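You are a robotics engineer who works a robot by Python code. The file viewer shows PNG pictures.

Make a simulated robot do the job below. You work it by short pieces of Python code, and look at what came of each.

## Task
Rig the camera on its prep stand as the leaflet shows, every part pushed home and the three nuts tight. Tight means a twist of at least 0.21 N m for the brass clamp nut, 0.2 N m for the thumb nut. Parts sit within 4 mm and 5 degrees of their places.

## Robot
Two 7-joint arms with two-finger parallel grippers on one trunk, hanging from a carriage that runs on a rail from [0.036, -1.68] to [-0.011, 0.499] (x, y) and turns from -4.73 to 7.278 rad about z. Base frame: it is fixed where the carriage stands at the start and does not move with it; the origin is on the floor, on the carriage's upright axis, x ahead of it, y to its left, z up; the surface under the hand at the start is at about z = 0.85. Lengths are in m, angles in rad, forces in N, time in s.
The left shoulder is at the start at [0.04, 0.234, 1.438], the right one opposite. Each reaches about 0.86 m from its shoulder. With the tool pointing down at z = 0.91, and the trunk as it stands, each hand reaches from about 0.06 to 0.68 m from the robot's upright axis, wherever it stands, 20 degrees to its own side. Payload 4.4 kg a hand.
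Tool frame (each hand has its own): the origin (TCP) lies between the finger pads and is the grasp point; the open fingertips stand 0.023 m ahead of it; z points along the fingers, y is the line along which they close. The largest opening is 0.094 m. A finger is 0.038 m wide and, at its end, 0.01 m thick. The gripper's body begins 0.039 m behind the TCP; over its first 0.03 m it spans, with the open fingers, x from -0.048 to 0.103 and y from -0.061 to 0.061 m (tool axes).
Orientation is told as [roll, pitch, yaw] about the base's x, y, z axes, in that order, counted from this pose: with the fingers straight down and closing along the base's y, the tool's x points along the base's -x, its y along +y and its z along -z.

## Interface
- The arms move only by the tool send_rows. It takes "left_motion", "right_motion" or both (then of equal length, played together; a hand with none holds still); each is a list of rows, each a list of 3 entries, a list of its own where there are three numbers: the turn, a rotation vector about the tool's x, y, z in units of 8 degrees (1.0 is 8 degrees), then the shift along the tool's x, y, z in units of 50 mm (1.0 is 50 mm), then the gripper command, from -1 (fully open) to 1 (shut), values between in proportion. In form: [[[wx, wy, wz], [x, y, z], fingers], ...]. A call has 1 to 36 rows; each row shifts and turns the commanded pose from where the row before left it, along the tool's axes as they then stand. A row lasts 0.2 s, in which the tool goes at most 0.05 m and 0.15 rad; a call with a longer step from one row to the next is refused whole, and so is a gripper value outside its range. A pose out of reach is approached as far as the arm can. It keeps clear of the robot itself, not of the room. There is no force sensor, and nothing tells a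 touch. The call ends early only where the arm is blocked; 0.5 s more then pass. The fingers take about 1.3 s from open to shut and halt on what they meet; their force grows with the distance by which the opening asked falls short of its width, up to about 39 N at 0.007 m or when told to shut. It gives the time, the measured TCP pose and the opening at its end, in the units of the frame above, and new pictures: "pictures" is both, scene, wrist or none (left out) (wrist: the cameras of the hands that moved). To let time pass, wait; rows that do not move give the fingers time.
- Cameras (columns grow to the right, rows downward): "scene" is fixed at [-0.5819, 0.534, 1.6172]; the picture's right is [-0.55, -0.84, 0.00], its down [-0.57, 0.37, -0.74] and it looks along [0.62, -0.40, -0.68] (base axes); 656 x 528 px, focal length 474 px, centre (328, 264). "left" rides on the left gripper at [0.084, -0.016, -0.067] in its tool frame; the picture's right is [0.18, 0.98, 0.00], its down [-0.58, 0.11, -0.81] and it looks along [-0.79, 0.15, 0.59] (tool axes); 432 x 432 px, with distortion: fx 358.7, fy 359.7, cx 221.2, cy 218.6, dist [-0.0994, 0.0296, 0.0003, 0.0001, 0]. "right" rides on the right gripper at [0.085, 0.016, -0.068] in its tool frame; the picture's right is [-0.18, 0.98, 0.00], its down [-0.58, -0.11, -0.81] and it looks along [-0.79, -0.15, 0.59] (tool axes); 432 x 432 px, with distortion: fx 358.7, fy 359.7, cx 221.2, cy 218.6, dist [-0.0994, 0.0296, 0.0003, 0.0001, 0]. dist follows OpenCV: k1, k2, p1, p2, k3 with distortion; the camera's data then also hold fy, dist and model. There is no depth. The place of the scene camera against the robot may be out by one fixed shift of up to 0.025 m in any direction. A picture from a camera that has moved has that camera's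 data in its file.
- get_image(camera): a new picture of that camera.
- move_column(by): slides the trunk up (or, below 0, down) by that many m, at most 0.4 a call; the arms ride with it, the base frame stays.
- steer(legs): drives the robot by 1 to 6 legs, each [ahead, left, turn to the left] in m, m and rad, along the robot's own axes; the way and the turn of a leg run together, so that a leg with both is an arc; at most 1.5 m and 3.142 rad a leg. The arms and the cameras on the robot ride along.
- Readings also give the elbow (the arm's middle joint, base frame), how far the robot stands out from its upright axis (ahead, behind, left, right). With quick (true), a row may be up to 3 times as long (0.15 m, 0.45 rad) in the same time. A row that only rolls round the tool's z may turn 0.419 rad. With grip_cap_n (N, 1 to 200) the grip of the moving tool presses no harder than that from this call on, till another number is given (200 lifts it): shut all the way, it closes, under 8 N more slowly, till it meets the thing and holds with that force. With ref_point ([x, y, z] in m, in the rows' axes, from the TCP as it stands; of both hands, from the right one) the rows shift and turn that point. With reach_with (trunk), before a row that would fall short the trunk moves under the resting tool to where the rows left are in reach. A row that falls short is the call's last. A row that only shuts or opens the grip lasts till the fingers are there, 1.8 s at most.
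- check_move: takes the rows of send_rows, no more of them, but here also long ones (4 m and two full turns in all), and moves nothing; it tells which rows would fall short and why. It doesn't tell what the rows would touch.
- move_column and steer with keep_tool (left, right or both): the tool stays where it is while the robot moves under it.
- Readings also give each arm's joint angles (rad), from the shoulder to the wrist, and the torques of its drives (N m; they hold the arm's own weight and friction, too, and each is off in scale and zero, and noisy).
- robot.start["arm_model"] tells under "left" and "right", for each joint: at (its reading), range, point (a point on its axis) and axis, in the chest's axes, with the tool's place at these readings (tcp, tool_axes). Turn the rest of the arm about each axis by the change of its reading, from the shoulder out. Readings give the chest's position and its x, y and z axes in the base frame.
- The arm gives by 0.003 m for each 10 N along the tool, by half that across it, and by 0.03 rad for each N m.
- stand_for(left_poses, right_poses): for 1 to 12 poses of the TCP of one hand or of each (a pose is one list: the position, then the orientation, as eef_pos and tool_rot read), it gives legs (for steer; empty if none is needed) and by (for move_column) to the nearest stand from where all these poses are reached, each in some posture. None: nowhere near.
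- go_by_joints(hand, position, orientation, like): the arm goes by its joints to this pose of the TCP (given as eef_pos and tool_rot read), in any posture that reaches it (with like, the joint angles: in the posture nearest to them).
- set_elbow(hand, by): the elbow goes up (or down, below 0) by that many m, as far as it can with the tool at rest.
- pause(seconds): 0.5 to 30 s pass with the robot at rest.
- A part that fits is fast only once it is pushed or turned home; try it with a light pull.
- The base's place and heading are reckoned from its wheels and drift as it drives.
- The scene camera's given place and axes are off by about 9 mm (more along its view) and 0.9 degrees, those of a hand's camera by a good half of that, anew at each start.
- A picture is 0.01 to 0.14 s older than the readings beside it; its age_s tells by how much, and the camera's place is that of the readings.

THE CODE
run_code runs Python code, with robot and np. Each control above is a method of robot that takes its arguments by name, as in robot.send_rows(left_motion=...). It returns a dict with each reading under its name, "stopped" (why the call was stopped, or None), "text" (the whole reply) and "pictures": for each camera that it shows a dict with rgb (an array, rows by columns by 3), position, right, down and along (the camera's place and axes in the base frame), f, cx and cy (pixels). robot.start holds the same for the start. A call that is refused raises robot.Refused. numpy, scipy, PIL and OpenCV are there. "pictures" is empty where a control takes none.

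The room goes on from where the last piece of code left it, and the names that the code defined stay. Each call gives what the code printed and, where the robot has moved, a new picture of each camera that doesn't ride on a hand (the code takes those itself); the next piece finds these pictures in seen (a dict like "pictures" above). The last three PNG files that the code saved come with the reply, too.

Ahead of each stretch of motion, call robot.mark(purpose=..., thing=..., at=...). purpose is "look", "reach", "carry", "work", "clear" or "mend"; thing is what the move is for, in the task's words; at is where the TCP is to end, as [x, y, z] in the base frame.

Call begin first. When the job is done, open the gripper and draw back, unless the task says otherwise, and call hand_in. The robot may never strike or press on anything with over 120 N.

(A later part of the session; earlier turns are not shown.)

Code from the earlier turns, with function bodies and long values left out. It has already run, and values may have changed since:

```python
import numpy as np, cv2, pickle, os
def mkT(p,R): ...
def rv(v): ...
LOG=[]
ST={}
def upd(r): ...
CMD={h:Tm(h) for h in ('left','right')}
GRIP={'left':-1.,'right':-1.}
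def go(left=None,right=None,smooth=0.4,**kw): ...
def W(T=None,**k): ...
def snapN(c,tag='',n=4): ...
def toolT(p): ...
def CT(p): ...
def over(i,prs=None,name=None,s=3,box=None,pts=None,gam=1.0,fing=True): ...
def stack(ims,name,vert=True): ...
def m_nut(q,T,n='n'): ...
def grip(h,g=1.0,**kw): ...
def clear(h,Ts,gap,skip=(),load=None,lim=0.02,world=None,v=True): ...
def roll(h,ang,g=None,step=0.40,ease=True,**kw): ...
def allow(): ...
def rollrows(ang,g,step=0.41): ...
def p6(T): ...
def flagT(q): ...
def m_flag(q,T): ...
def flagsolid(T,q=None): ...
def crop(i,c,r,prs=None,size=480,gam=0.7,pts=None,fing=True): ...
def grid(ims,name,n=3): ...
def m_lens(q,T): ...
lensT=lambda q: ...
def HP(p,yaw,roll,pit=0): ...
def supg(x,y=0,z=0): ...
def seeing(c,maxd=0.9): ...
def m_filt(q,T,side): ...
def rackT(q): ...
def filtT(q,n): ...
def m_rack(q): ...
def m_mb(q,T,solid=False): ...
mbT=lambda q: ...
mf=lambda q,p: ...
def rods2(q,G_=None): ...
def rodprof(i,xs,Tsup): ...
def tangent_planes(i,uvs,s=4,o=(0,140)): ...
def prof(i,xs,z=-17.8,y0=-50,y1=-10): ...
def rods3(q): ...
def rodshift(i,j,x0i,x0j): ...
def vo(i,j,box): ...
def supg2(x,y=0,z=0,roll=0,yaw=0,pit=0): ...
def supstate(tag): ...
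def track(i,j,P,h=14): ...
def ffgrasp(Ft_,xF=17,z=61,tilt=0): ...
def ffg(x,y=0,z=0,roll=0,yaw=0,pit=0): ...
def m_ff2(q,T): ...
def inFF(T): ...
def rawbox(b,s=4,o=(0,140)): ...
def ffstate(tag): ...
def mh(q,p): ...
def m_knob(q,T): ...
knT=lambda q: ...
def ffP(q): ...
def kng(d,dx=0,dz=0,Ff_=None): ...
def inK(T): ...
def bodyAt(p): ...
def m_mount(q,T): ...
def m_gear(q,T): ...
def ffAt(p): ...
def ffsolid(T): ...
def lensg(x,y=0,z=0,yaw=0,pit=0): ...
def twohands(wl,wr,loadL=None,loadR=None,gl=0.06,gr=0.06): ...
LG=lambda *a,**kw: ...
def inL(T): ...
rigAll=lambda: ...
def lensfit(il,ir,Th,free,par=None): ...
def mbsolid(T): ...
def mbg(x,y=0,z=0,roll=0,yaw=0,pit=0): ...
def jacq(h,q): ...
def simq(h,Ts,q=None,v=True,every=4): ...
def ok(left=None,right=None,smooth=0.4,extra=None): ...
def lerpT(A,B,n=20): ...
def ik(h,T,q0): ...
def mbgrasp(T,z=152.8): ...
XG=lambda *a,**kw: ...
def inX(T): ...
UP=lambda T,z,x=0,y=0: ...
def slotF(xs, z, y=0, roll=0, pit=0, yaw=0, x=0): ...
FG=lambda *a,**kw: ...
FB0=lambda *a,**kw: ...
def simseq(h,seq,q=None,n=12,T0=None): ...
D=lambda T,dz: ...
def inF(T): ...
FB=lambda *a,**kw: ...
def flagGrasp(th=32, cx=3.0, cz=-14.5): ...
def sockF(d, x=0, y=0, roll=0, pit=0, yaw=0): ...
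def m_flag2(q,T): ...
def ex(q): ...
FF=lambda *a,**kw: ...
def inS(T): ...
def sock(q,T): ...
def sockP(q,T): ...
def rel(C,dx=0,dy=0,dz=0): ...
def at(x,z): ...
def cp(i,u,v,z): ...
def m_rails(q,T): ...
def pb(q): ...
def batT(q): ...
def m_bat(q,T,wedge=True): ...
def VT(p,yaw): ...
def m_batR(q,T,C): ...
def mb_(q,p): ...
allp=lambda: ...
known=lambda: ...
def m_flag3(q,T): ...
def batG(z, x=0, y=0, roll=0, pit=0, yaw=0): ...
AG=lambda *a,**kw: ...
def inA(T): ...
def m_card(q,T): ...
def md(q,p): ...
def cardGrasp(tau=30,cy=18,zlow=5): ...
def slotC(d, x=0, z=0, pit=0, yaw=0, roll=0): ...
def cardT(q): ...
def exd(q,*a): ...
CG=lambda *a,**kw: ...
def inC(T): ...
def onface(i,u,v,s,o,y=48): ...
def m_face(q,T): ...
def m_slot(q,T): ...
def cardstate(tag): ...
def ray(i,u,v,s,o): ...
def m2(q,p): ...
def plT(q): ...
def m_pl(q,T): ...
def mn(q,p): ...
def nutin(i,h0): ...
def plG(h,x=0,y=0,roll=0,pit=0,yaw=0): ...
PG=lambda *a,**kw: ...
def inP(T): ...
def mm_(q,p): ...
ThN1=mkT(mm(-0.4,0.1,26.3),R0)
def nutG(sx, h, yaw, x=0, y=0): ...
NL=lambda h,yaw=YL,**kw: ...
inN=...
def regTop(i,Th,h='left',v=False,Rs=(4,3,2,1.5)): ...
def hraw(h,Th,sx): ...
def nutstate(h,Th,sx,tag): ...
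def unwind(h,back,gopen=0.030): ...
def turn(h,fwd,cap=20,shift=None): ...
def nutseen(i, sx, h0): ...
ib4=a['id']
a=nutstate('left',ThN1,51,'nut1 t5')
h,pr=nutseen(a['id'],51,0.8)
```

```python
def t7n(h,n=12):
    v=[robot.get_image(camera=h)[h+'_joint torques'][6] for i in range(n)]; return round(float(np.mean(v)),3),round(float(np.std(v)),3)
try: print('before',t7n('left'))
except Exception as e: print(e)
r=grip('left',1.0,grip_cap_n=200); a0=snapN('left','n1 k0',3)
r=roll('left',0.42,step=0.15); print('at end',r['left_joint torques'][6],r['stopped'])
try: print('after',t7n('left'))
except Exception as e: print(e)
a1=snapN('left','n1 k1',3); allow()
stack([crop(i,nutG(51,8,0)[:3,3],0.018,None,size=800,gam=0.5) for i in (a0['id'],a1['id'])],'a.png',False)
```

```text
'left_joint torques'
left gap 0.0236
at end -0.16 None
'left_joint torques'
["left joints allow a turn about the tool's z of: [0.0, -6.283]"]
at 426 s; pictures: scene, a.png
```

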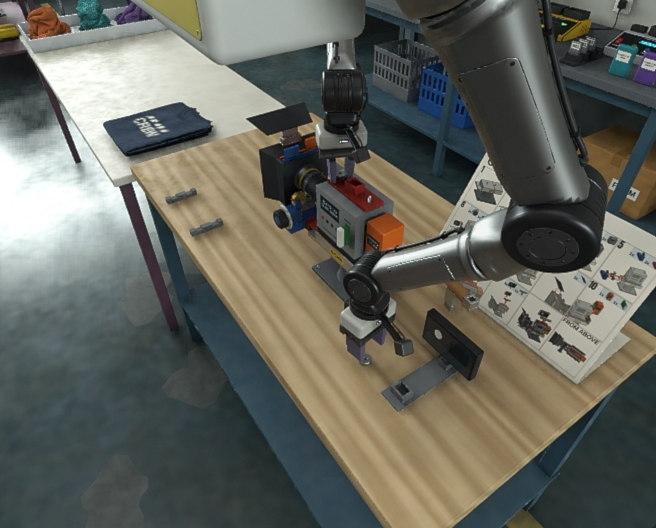

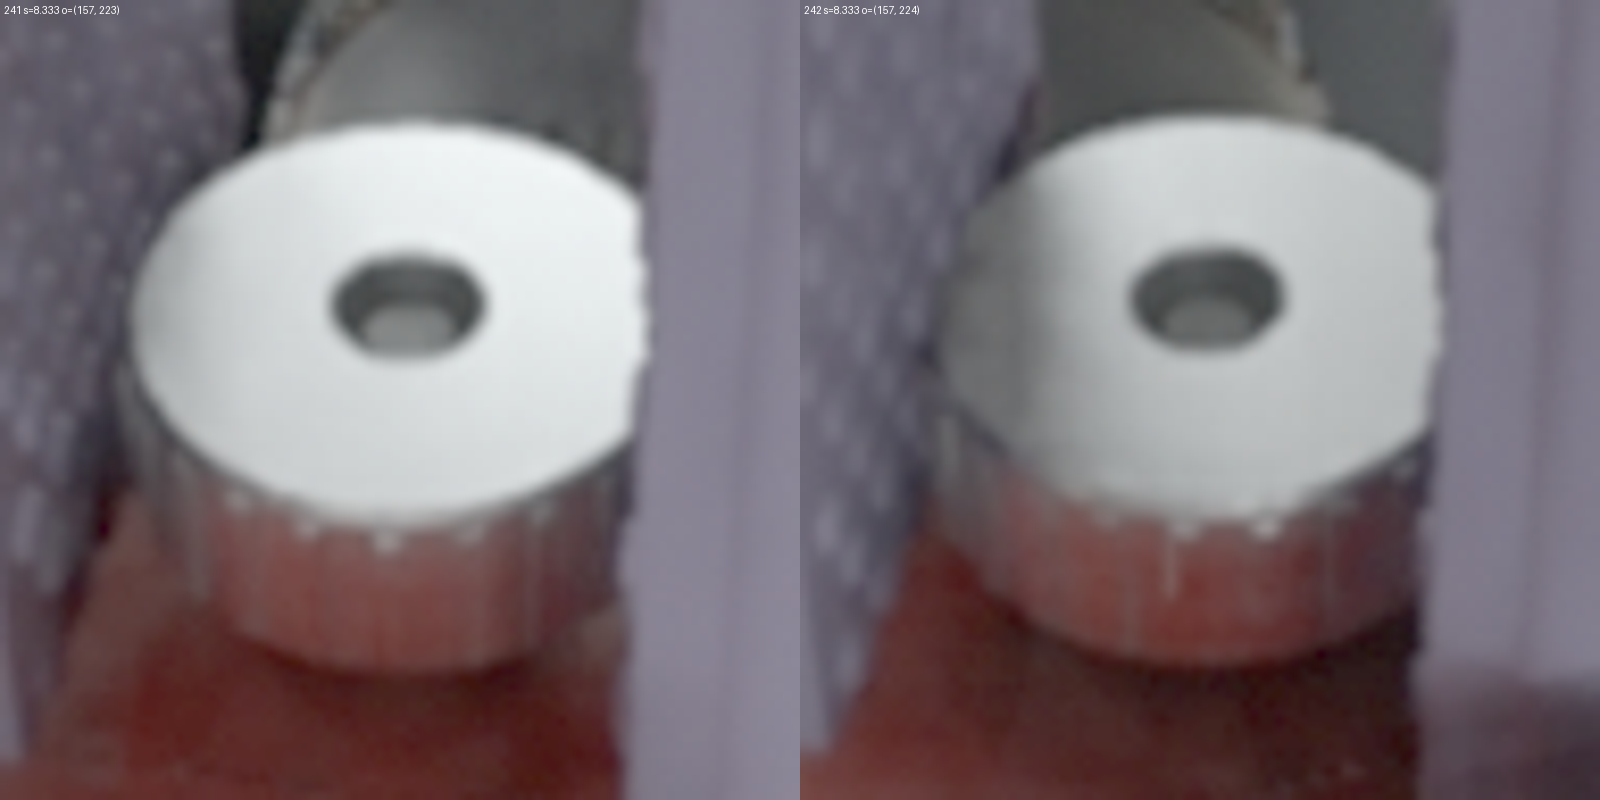

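```python
def t7n(h,n=3):
    v=[]
    for i in range(n): r=robot.pause(seconds=0.5); v.append(r[h+'_joint torques'][6])
    upd(r); return v
unwind('left',1.6); z0=ST['left_joint torques'][6]; a=snapN('left','n1 k2',3)
rows=[[[0,0,0],[0,0,0],1.0]]+rollrows(0.8,1.0,step=0.25)
r=robot.send_rows(left_motion=rows,grip_cap_n=200); upd(r); ST['text']=r['text']; GRIP['left']=1.; CMD['left']=CMD['left']@mkT([0,0,0],rv([0,0,0.8]))
print('open',z0,'after 0.8',r['left_joint torques'][6],r['left_finger_gap'],r['stopped']); a0=snapN('left','n1 k3',3)
r=roll('left',0.13,step=0.15,ease=False); print('after +0.13',r['left_joint torques'][6]); a1=snapN('left','n1 k4',3)
stack([crop(i,nutG(51,8,0)[:3,3],0.018,None,size=640,gam=0.5) for i in (a['id'],a0['id'],a1['id'])],'a.png',False)
```

```text
open -0.03 after 0.8 -0.18 0.0236 None
after +0.13 -0.3
at 431 s; pictures: scene, a.png
```

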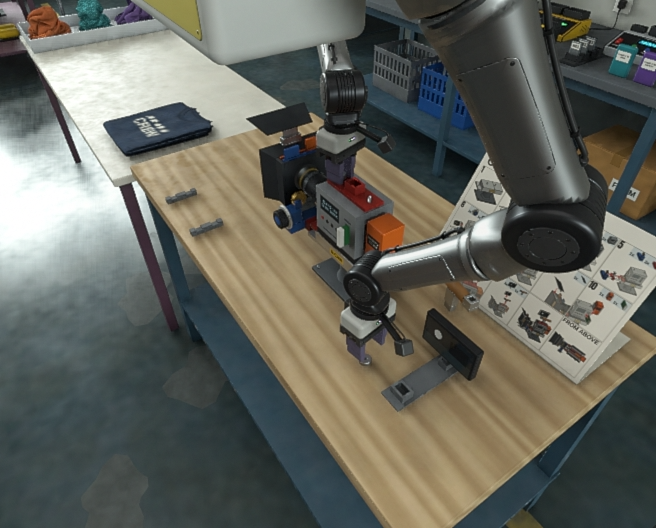

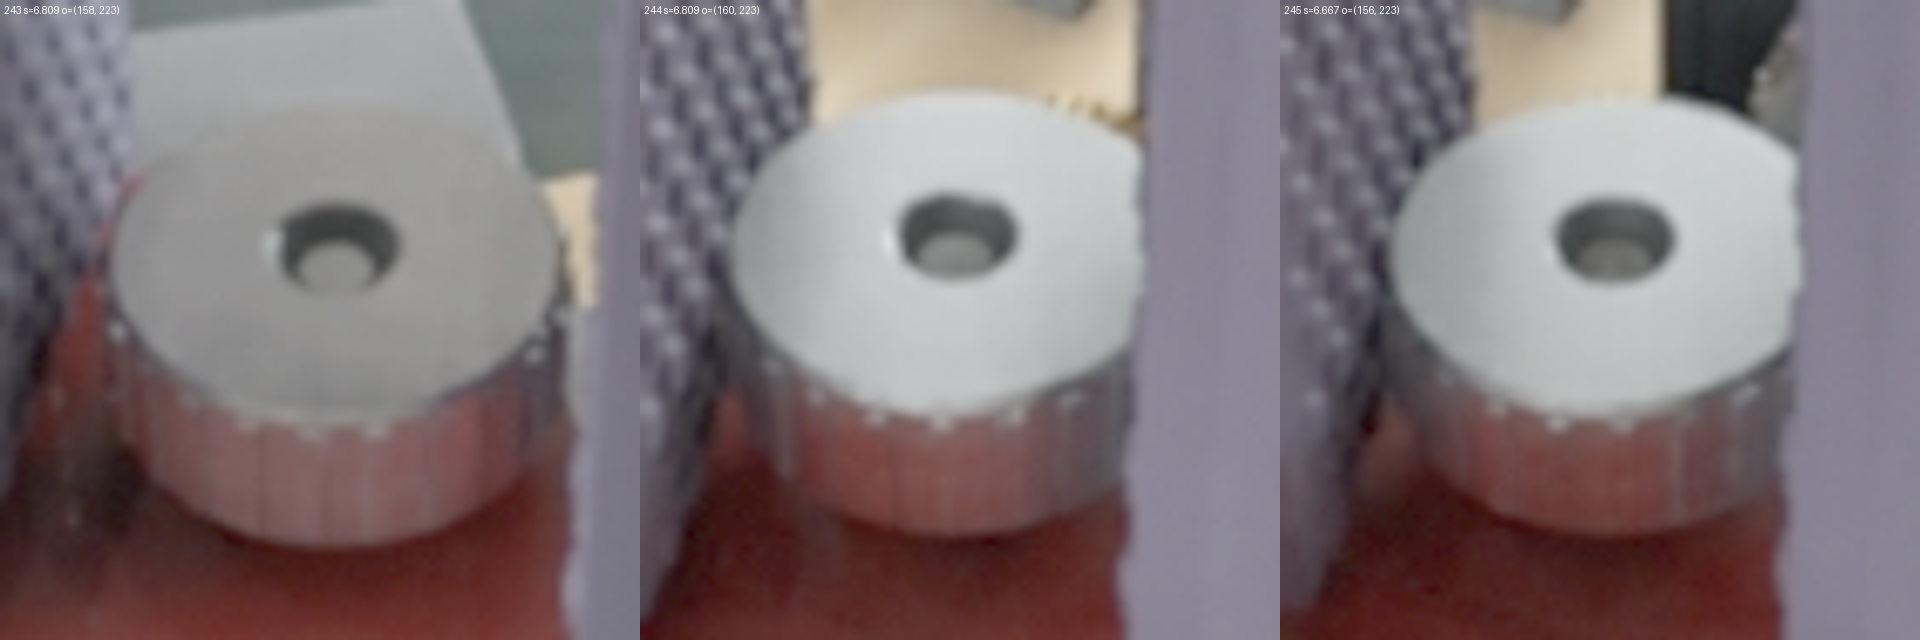

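```python
import inspect
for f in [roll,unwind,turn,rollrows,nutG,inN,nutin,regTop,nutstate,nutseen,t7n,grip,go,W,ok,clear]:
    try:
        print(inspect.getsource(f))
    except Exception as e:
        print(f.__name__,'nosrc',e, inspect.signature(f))
print(p6(CMD['left']),p6(CMD['right']),GRIP)
```

```text
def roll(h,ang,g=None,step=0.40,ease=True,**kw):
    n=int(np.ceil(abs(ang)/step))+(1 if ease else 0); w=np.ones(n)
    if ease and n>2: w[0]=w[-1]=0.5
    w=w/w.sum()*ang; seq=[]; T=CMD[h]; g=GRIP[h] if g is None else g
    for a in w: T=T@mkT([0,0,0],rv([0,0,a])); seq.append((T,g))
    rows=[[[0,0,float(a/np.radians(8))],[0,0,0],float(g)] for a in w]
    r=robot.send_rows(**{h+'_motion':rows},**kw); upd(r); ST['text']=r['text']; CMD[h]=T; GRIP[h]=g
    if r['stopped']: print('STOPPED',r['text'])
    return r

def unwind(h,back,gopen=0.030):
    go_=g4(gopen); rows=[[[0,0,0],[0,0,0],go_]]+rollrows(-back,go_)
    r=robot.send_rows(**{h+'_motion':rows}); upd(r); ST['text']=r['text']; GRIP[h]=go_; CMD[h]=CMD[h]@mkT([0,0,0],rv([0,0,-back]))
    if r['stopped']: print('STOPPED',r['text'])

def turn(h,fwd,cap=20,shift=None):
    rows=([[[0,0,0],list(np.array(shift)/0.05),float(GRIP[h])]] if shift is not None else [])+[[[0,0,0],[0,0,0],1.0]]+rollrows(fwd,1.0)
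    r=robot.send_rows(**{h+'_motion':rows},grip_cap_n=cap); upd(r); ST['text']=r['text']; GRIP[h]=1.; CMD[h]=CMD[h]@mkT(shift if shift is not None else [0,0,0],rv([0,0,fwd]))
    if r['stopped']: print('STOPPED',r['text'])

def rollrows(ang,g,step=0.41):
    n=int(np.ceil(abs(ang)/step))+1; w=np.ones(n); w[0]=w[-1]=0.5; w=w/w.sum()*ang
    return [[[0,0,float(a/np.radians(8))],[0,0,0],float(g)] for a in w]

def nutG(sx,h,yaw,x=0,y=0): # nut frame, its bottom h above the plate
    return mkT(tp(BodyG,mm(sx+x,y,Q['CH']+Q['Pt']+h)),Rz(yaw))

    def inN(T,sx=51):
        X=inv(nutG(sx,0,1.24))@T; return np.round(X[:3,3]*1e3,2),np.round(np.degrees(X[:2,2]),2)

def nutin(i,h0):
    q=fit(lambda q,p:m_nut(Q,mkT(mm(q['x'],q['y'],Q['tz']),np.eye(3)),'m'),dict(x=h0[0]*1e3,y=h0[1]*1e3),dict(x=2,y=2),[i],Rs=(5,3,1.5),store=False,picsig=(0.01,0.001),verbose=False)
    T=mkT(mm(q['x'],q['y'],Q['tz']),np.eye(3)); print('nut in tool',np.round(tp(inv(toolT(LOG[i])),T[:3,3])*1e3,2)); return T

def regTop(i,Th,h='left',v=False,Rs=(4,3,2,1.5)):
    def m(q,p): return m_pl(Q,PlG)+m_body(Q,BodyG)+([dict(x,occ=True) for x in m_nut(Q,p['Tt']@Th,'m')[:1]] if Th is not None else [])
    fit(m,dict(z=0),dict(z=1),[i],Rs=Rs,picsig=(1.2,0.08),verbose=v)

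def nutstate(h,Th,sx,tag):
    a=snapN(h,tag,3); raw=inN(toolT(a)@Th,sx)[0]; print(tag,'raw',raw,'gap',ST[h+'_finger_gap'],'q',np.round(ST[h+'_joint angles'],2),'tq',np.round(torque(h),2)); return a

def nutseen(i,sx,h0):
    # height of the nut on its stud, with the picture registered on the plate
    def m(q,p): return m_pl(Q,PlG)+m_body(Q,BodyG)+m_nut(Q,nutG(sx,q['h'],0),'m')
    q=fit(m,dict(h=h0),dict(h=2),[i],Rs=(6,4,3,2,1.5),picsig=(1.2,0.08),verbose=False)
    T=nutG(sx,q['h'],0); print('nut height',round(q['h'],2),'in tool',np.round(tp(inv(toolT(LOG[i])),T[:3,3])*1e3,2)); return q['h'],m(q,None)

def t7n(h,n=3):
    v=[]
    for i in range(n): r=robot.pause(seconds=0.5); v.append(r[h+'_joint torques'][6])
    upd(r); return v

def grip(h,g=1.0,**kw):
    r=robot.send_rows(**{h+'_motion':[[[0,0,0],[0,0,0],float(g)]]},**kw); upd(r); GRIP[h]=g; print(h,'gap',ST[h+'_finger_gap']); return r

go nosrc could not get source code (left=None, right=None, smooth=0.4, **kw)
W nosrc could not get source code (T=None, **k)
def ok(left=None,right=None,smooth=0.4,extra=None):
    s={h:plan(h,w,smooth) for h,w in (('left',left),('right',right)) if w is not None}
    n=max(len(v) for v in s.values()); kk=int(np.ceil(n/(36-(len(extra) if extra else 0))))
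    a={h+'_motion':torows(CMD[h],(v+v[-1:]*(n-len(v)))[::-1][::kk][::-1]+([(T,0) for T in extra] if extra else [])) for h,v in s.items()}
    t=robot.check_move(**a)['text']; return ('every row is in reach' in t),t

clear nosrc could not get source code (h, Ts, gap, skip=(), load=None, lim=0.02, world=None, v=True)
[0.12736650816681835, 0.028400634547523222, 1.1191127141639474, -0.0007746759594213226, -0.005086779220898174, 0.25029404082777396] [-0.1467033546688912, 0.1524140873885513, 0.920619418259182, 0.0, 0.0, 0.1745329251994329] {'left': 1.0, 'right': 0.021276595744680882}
at 431 s; pictures: none, as the robot has not moved
```

```python
a=snapN('left','n1 before last',3); ia=len(LOG)-1
robot.mark(purpose='work',thing='front thumb nut',at=[float(x) for x in CMD['left'][:3,3]])
roll('left',0.3,ease=False,step=0.15)
b=snapN('left','n1 after last',3); ib=len(LOG)-1
print(ia,ib,ST['left_joint torques'],ST['left_tool_rot'],p6(CMD['left']),ST['left_finger_gap'])
from PIL import Image
ims=[Image.fromarray(LOG[i]['rgb'].astype(np.uint8)).crop((130,170,330,370)).resize((800,800),Image.BICUBIC) for i in (ia,ib)]
stack(ims,'a.png',False)
```

```text
246 247 [14.35, 0.06, 2.0, 2.14, -0.36, -0.1, -0.18] [0.0, 0.0, -0.043] [0.12736650816681835, 0.028400634547523222, 1.1191127141639474, 0.0007631829559630668, -0.005088516218995531, -0.049709871218068455] 0.0236
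at 431 s; pictures: scene, a.png
```

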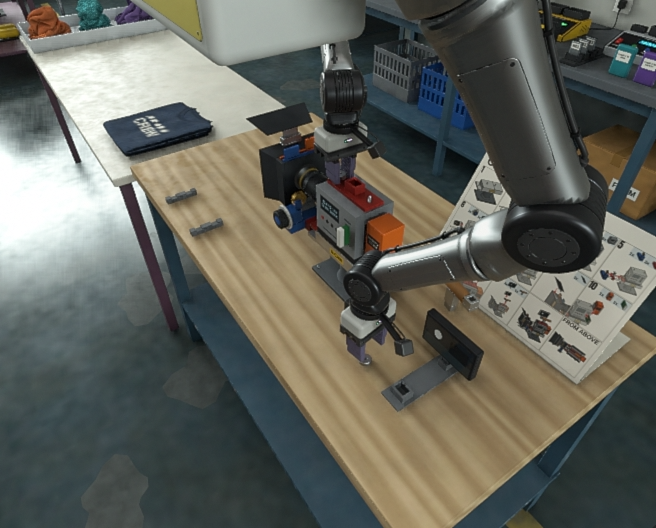

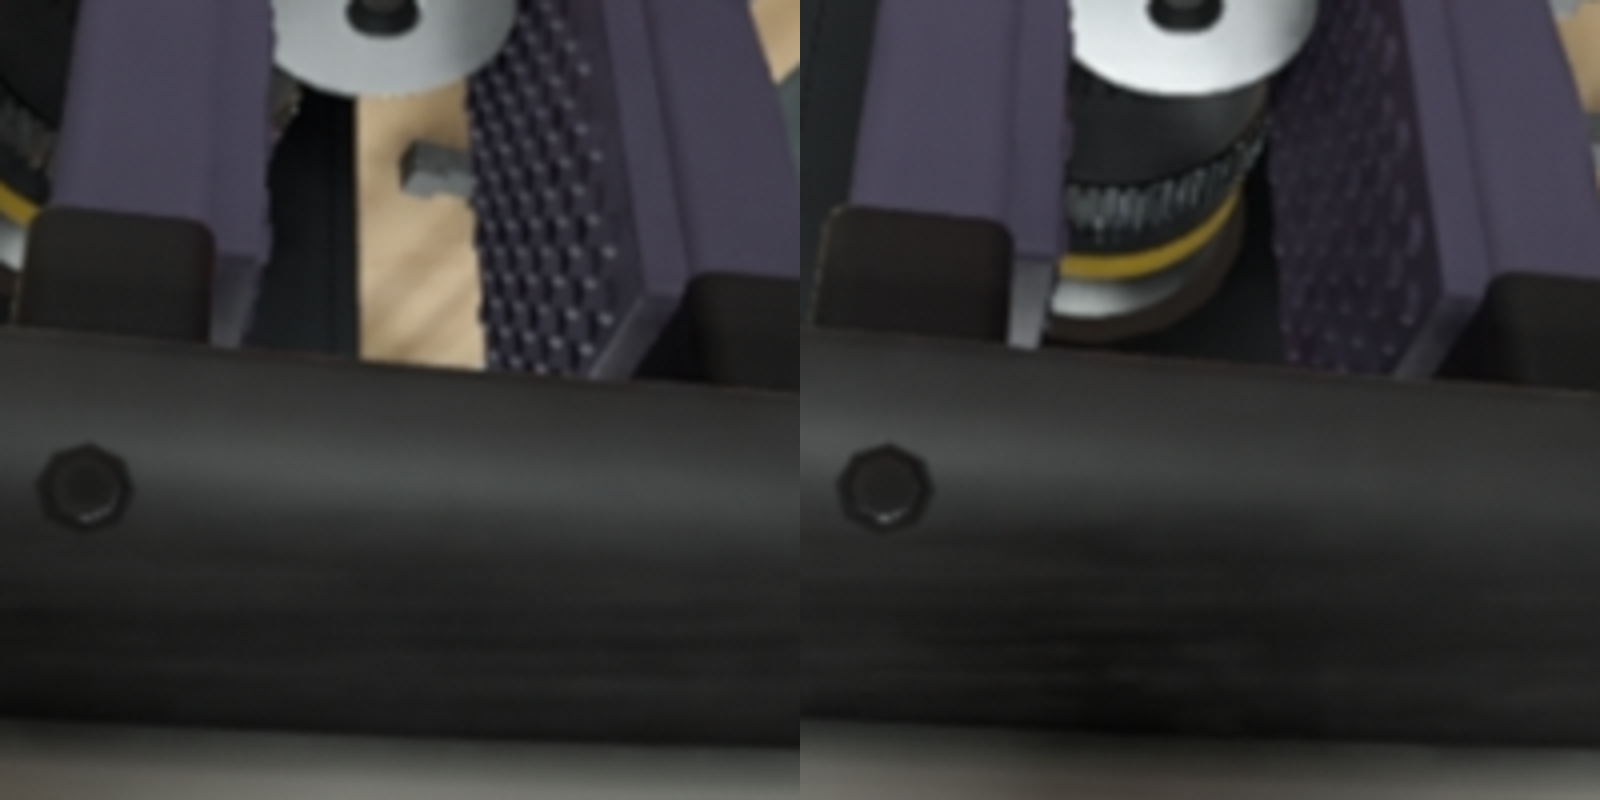

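```python
ims=[Image.fromarray(LOG[i]['rgb'].astype(np.uint8)).crop((170,90,290,210)).resize((660,660),Image.BICUBIC) for i in (245,ia,ib)]
stack(ims,'a.png',False)
Image.fromarray(LOG[ib]['rgb'].astype(np.uint8)).resize((864,864),Image.BICUBIC).save('b.png')
print(t7n('left',3))
```

```text
[-0.07, -0.08, -0.06]
at 433 s; pictures: scene, a.png, b.png
```

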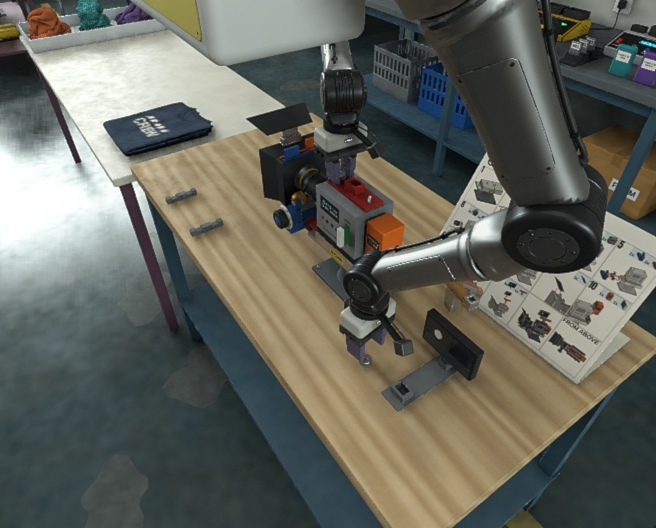

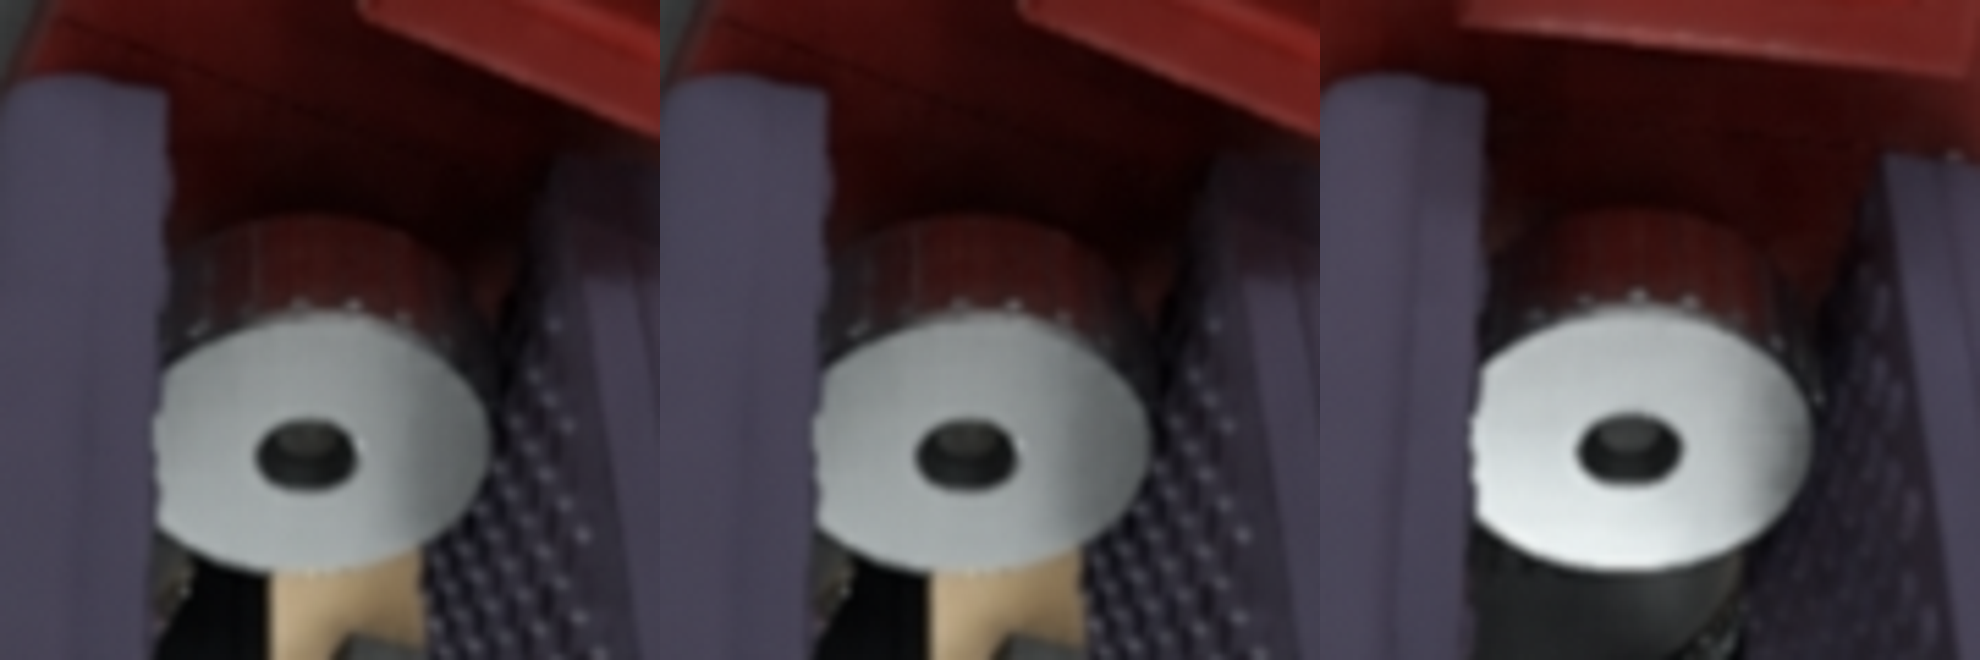

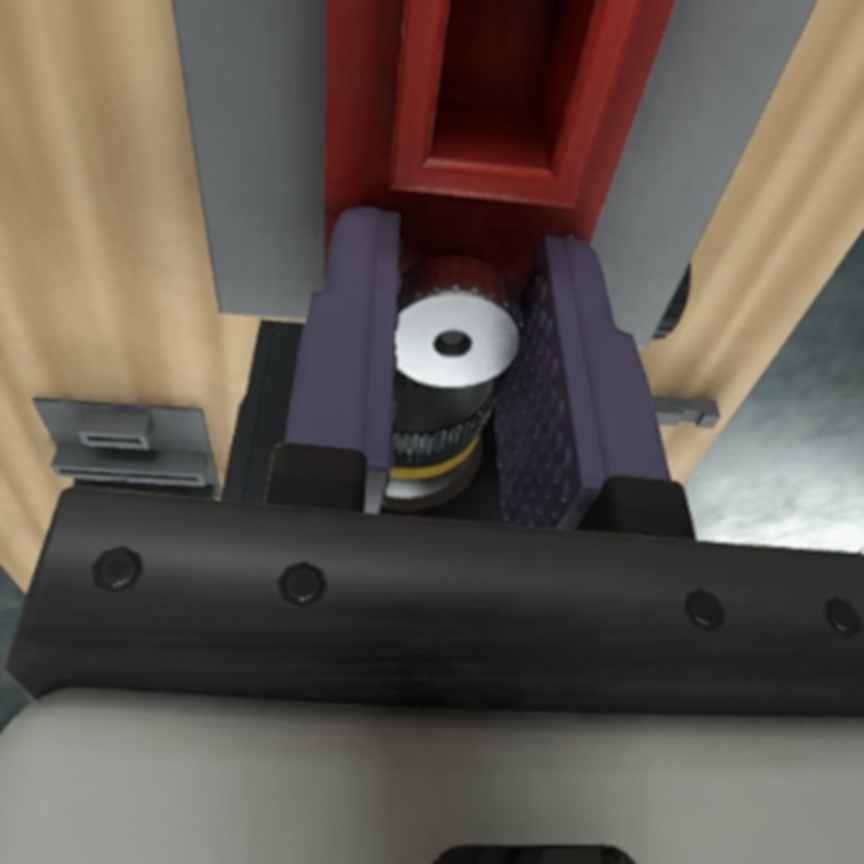

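```python
print([ (i,LOG[i].get('tag')) for i in range(228,248)])
print(LOG[247].keys())
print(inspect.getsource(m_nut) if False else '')
import cv2
def projp(p,P):
    C=CT(p); X=(P-C[:3,3])@C[:3,:3]
    x=X[...,0]/X[...,2]; y=X[...,1]/X[...,2]; r2=x*x+y*y; d=1-0.0994*r2+0.0296*r2*r2
    return np.stack([358.7*x*d+221.2,359.7*y*d+218.6],-1)
res={}
for i in (243,244,245,246,247):
    h_,_=nutseen(i,51,1.7); res[i]=h_
    N=nutG(51,h_,0); p=LOG[i]; yaw=p6(toolT(p))[5]
    th=np.pi+yaw+np.linspace(-1.1,1.1,440); zz=np.linspace(14,5,90)*1e-3
    P=np.stack([N[0,3]+0.0126*np.cos(th)[None,:]+0*zz[:,None],N[1,3]+0.0126*np.sin(th)[None,:]+0*zz[:,None],N[2,3]+zz[:,None]+0*th[None,:]],-1)
    uv=projp(p,P).astype(np.float32)
    res[i]=(cv2.remap(p['rgb'].astype(np.float32),uv[...,0],uv[...,1],cv2.INTER_CUBIC),th,yaw)
    print(i,round(yaw,3))
im=np.vstack([res[i][0] for i in res]); im=(np.clip(im/255,0,1)**0.55*255).astype(np.uint8)
Image.fromarray(im).resize((1320,1350),Image.BICUBIC).save('a.png')
```

```text
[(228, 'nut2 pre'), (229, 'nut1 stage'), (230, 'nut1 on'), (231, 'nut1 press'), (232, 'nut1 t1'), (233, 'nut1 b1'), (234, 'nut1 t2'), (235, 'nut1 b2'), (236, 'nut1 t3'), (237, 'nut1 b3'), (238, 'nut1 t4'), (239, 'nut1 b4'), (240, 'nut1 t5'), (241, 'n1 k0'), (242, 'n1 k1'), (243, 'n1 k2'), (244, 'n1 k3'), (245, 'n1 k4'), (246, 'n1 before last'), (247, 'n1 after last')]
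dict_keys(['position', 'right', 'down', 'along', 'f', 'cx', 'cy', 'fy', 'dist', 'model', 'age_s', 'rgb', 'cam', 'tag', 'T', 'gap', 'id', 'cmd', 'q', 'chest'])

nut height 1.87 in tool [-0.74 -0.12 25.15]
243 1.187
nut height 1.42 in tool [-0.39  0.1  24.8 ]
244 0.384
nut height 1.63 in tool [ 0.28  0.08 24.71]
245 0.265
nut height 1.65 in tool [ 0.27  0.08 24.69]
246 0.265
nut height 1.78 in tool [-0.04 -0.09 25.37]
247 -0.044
at 433 s; pictures: a.png
```

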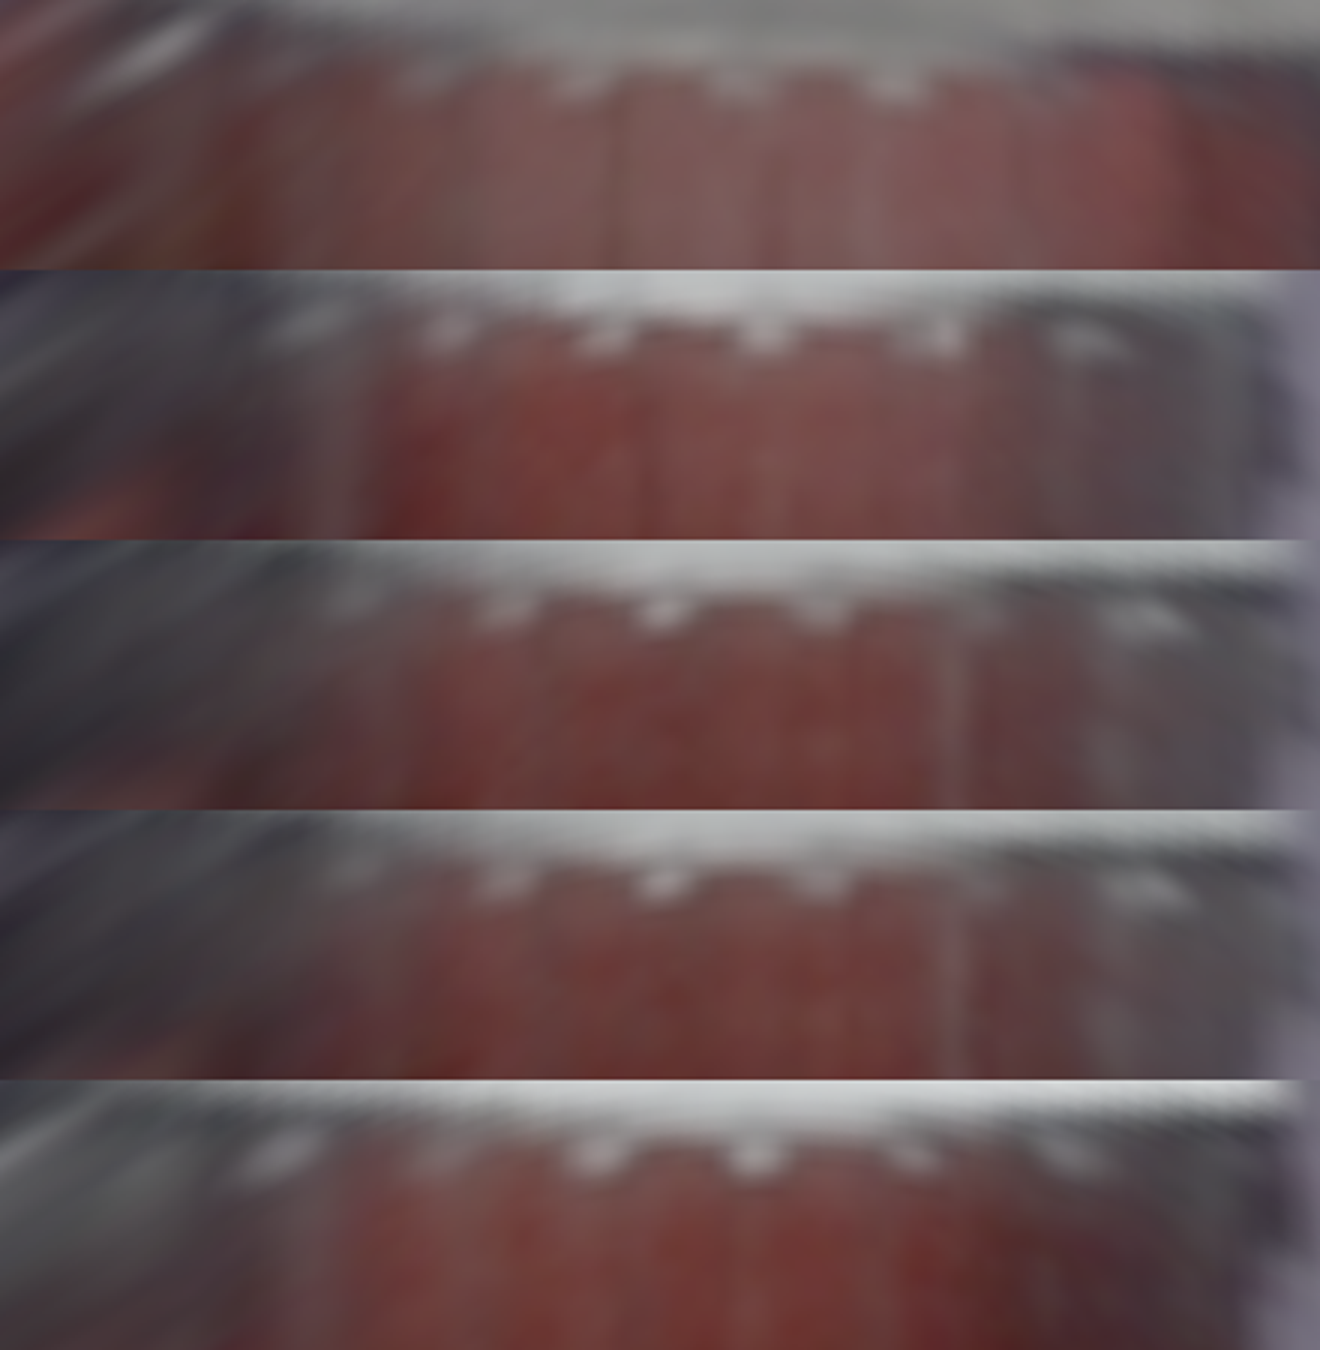

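```python
r=roll('left',0.33,ease=False,step=0.17)
print(ST['left_joint torques'],ST['left_tool_rot'],p6(CMD['left'])[5],ST['left_finger_gap'],ST['left_joint angles'])
b=snapN('left','n1 last2',3)
def unwrap(ids,sx):
    out=[]
    for i in ids:
        h_,_=nutseen(i,sx,1.7); N=nutG(sx,h_,0); p=LOG[i]; yaw=p6(toolT(p))[5]
        th=np.pi+yaw+np.linspace(-1.1,1.1,440); zz=np.linspace(14,7,60)*1e-3
        P=np.stack([N[0,3]+0.0126*np.cos(th)[None,:]+0*zz[:,None],N[1,3]+0.0126*np.sin(th)[None,:]+0*zz[:,None],N[2,3]+zz[:,None]+0*th[None,:]],-1)
        uv=projp(p,P).astype(np.float32); out.append(cv2.remap(p['rgb'].astype(np.float32),uv[...,0],uv[...,1],cv2.INTER_CUBIC)); print(i,'yaw',round(yaw,3))
    im=np.vstack(out); im=(np.clip(im/255,0,1)**0.55*255).astype(np.uint8)
    Image.fromarray(im).resize((1320,180*len(ids)),Image.BICUBIC).save('a.png')
unwrap([246,247,248],51)
```

```text
[14.6, 0.71, 2.34, 4.2, -0.26, -0.13, -0.07] [0.001, -0.003, -0.375] -0.37971334304924037 0.0233 [1.222, 0.4, -2.435, 2.059, 0.661, -0.981, -2.972]
nut height 1.65 in tool [ 0.27  0.08 24.69]
246 yaw 0.265
nut height 1.75 in tool [-0.03 -0.1  25.39]
247 yaw -0.044
nut height 1.76 in tool [-0.65 -0.1  26.14]
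248 yaw -0.374
at 434 s; pictures: scene, a.png
```

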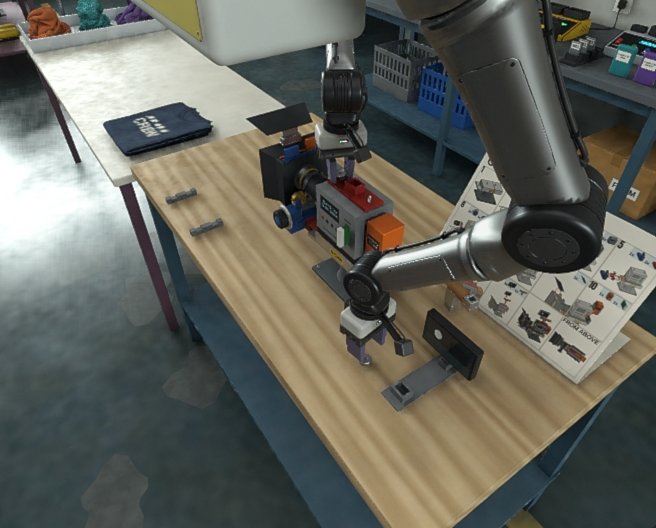

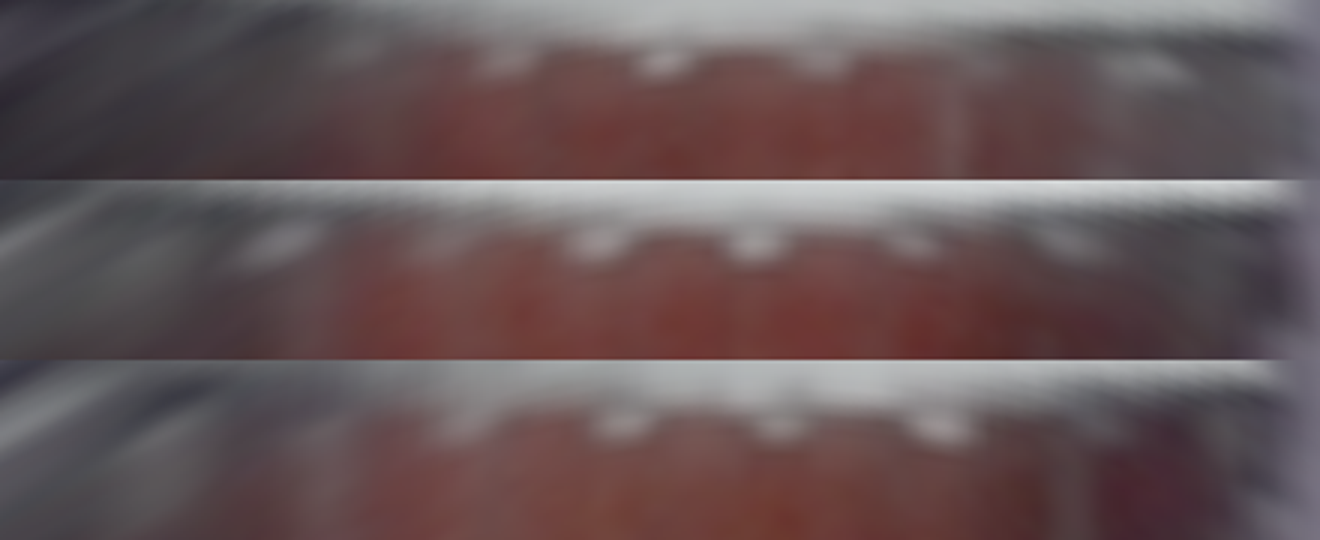

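```python
ims=[Image.fromarray(LOG[i]['rgb'].astype(np.uint8)).resize((960,960),Image.LANCZOS) for i in (6,8)]
stack(ims,'a.png',False)
ims=[Image.fromarray(LOG[i]['rgb'].astype(np.uint8)).resize((960,960),Image.LANCZOS) for i in (10,58)]
stack(ims,'b.png',False)
ims=[Image.fromarray(LOG[i]['rgb'].astype(np.uint8)).resize((648,648),Image.LANCZOS) for i in (186,201,203,204,207,213)]
W_=Image.new('RGB',(1944,1296))
for n,im in enumerate(ims): W_.paste(im,((n%3)*648,(n//3)*648))
W_.save('c.png')
print([(i,LOG[i]['cam'],LOG[i]['tag']) for i in (6,8,10,58,186,201,203,204,205,206,207,213)])
```

```text
[(6, 'right', 'leaf1'), (8, 'right', 'leaf2'), (10, 'right', 'leaf3'), (58, 'left', 'postdrive'), (186, 'right', 'bat pre'), (201, 'right', 'card pre'), (203, 'right', 'card grip'), (204, 'right', 'card side'), (205, 'right', 'card stage'), (206, 'right', 'card dip'), (207, 'right', 'card in'), (213, 'right', 'plate pre')]
at 434 s; pictures: a.png, b.png, c.png
```

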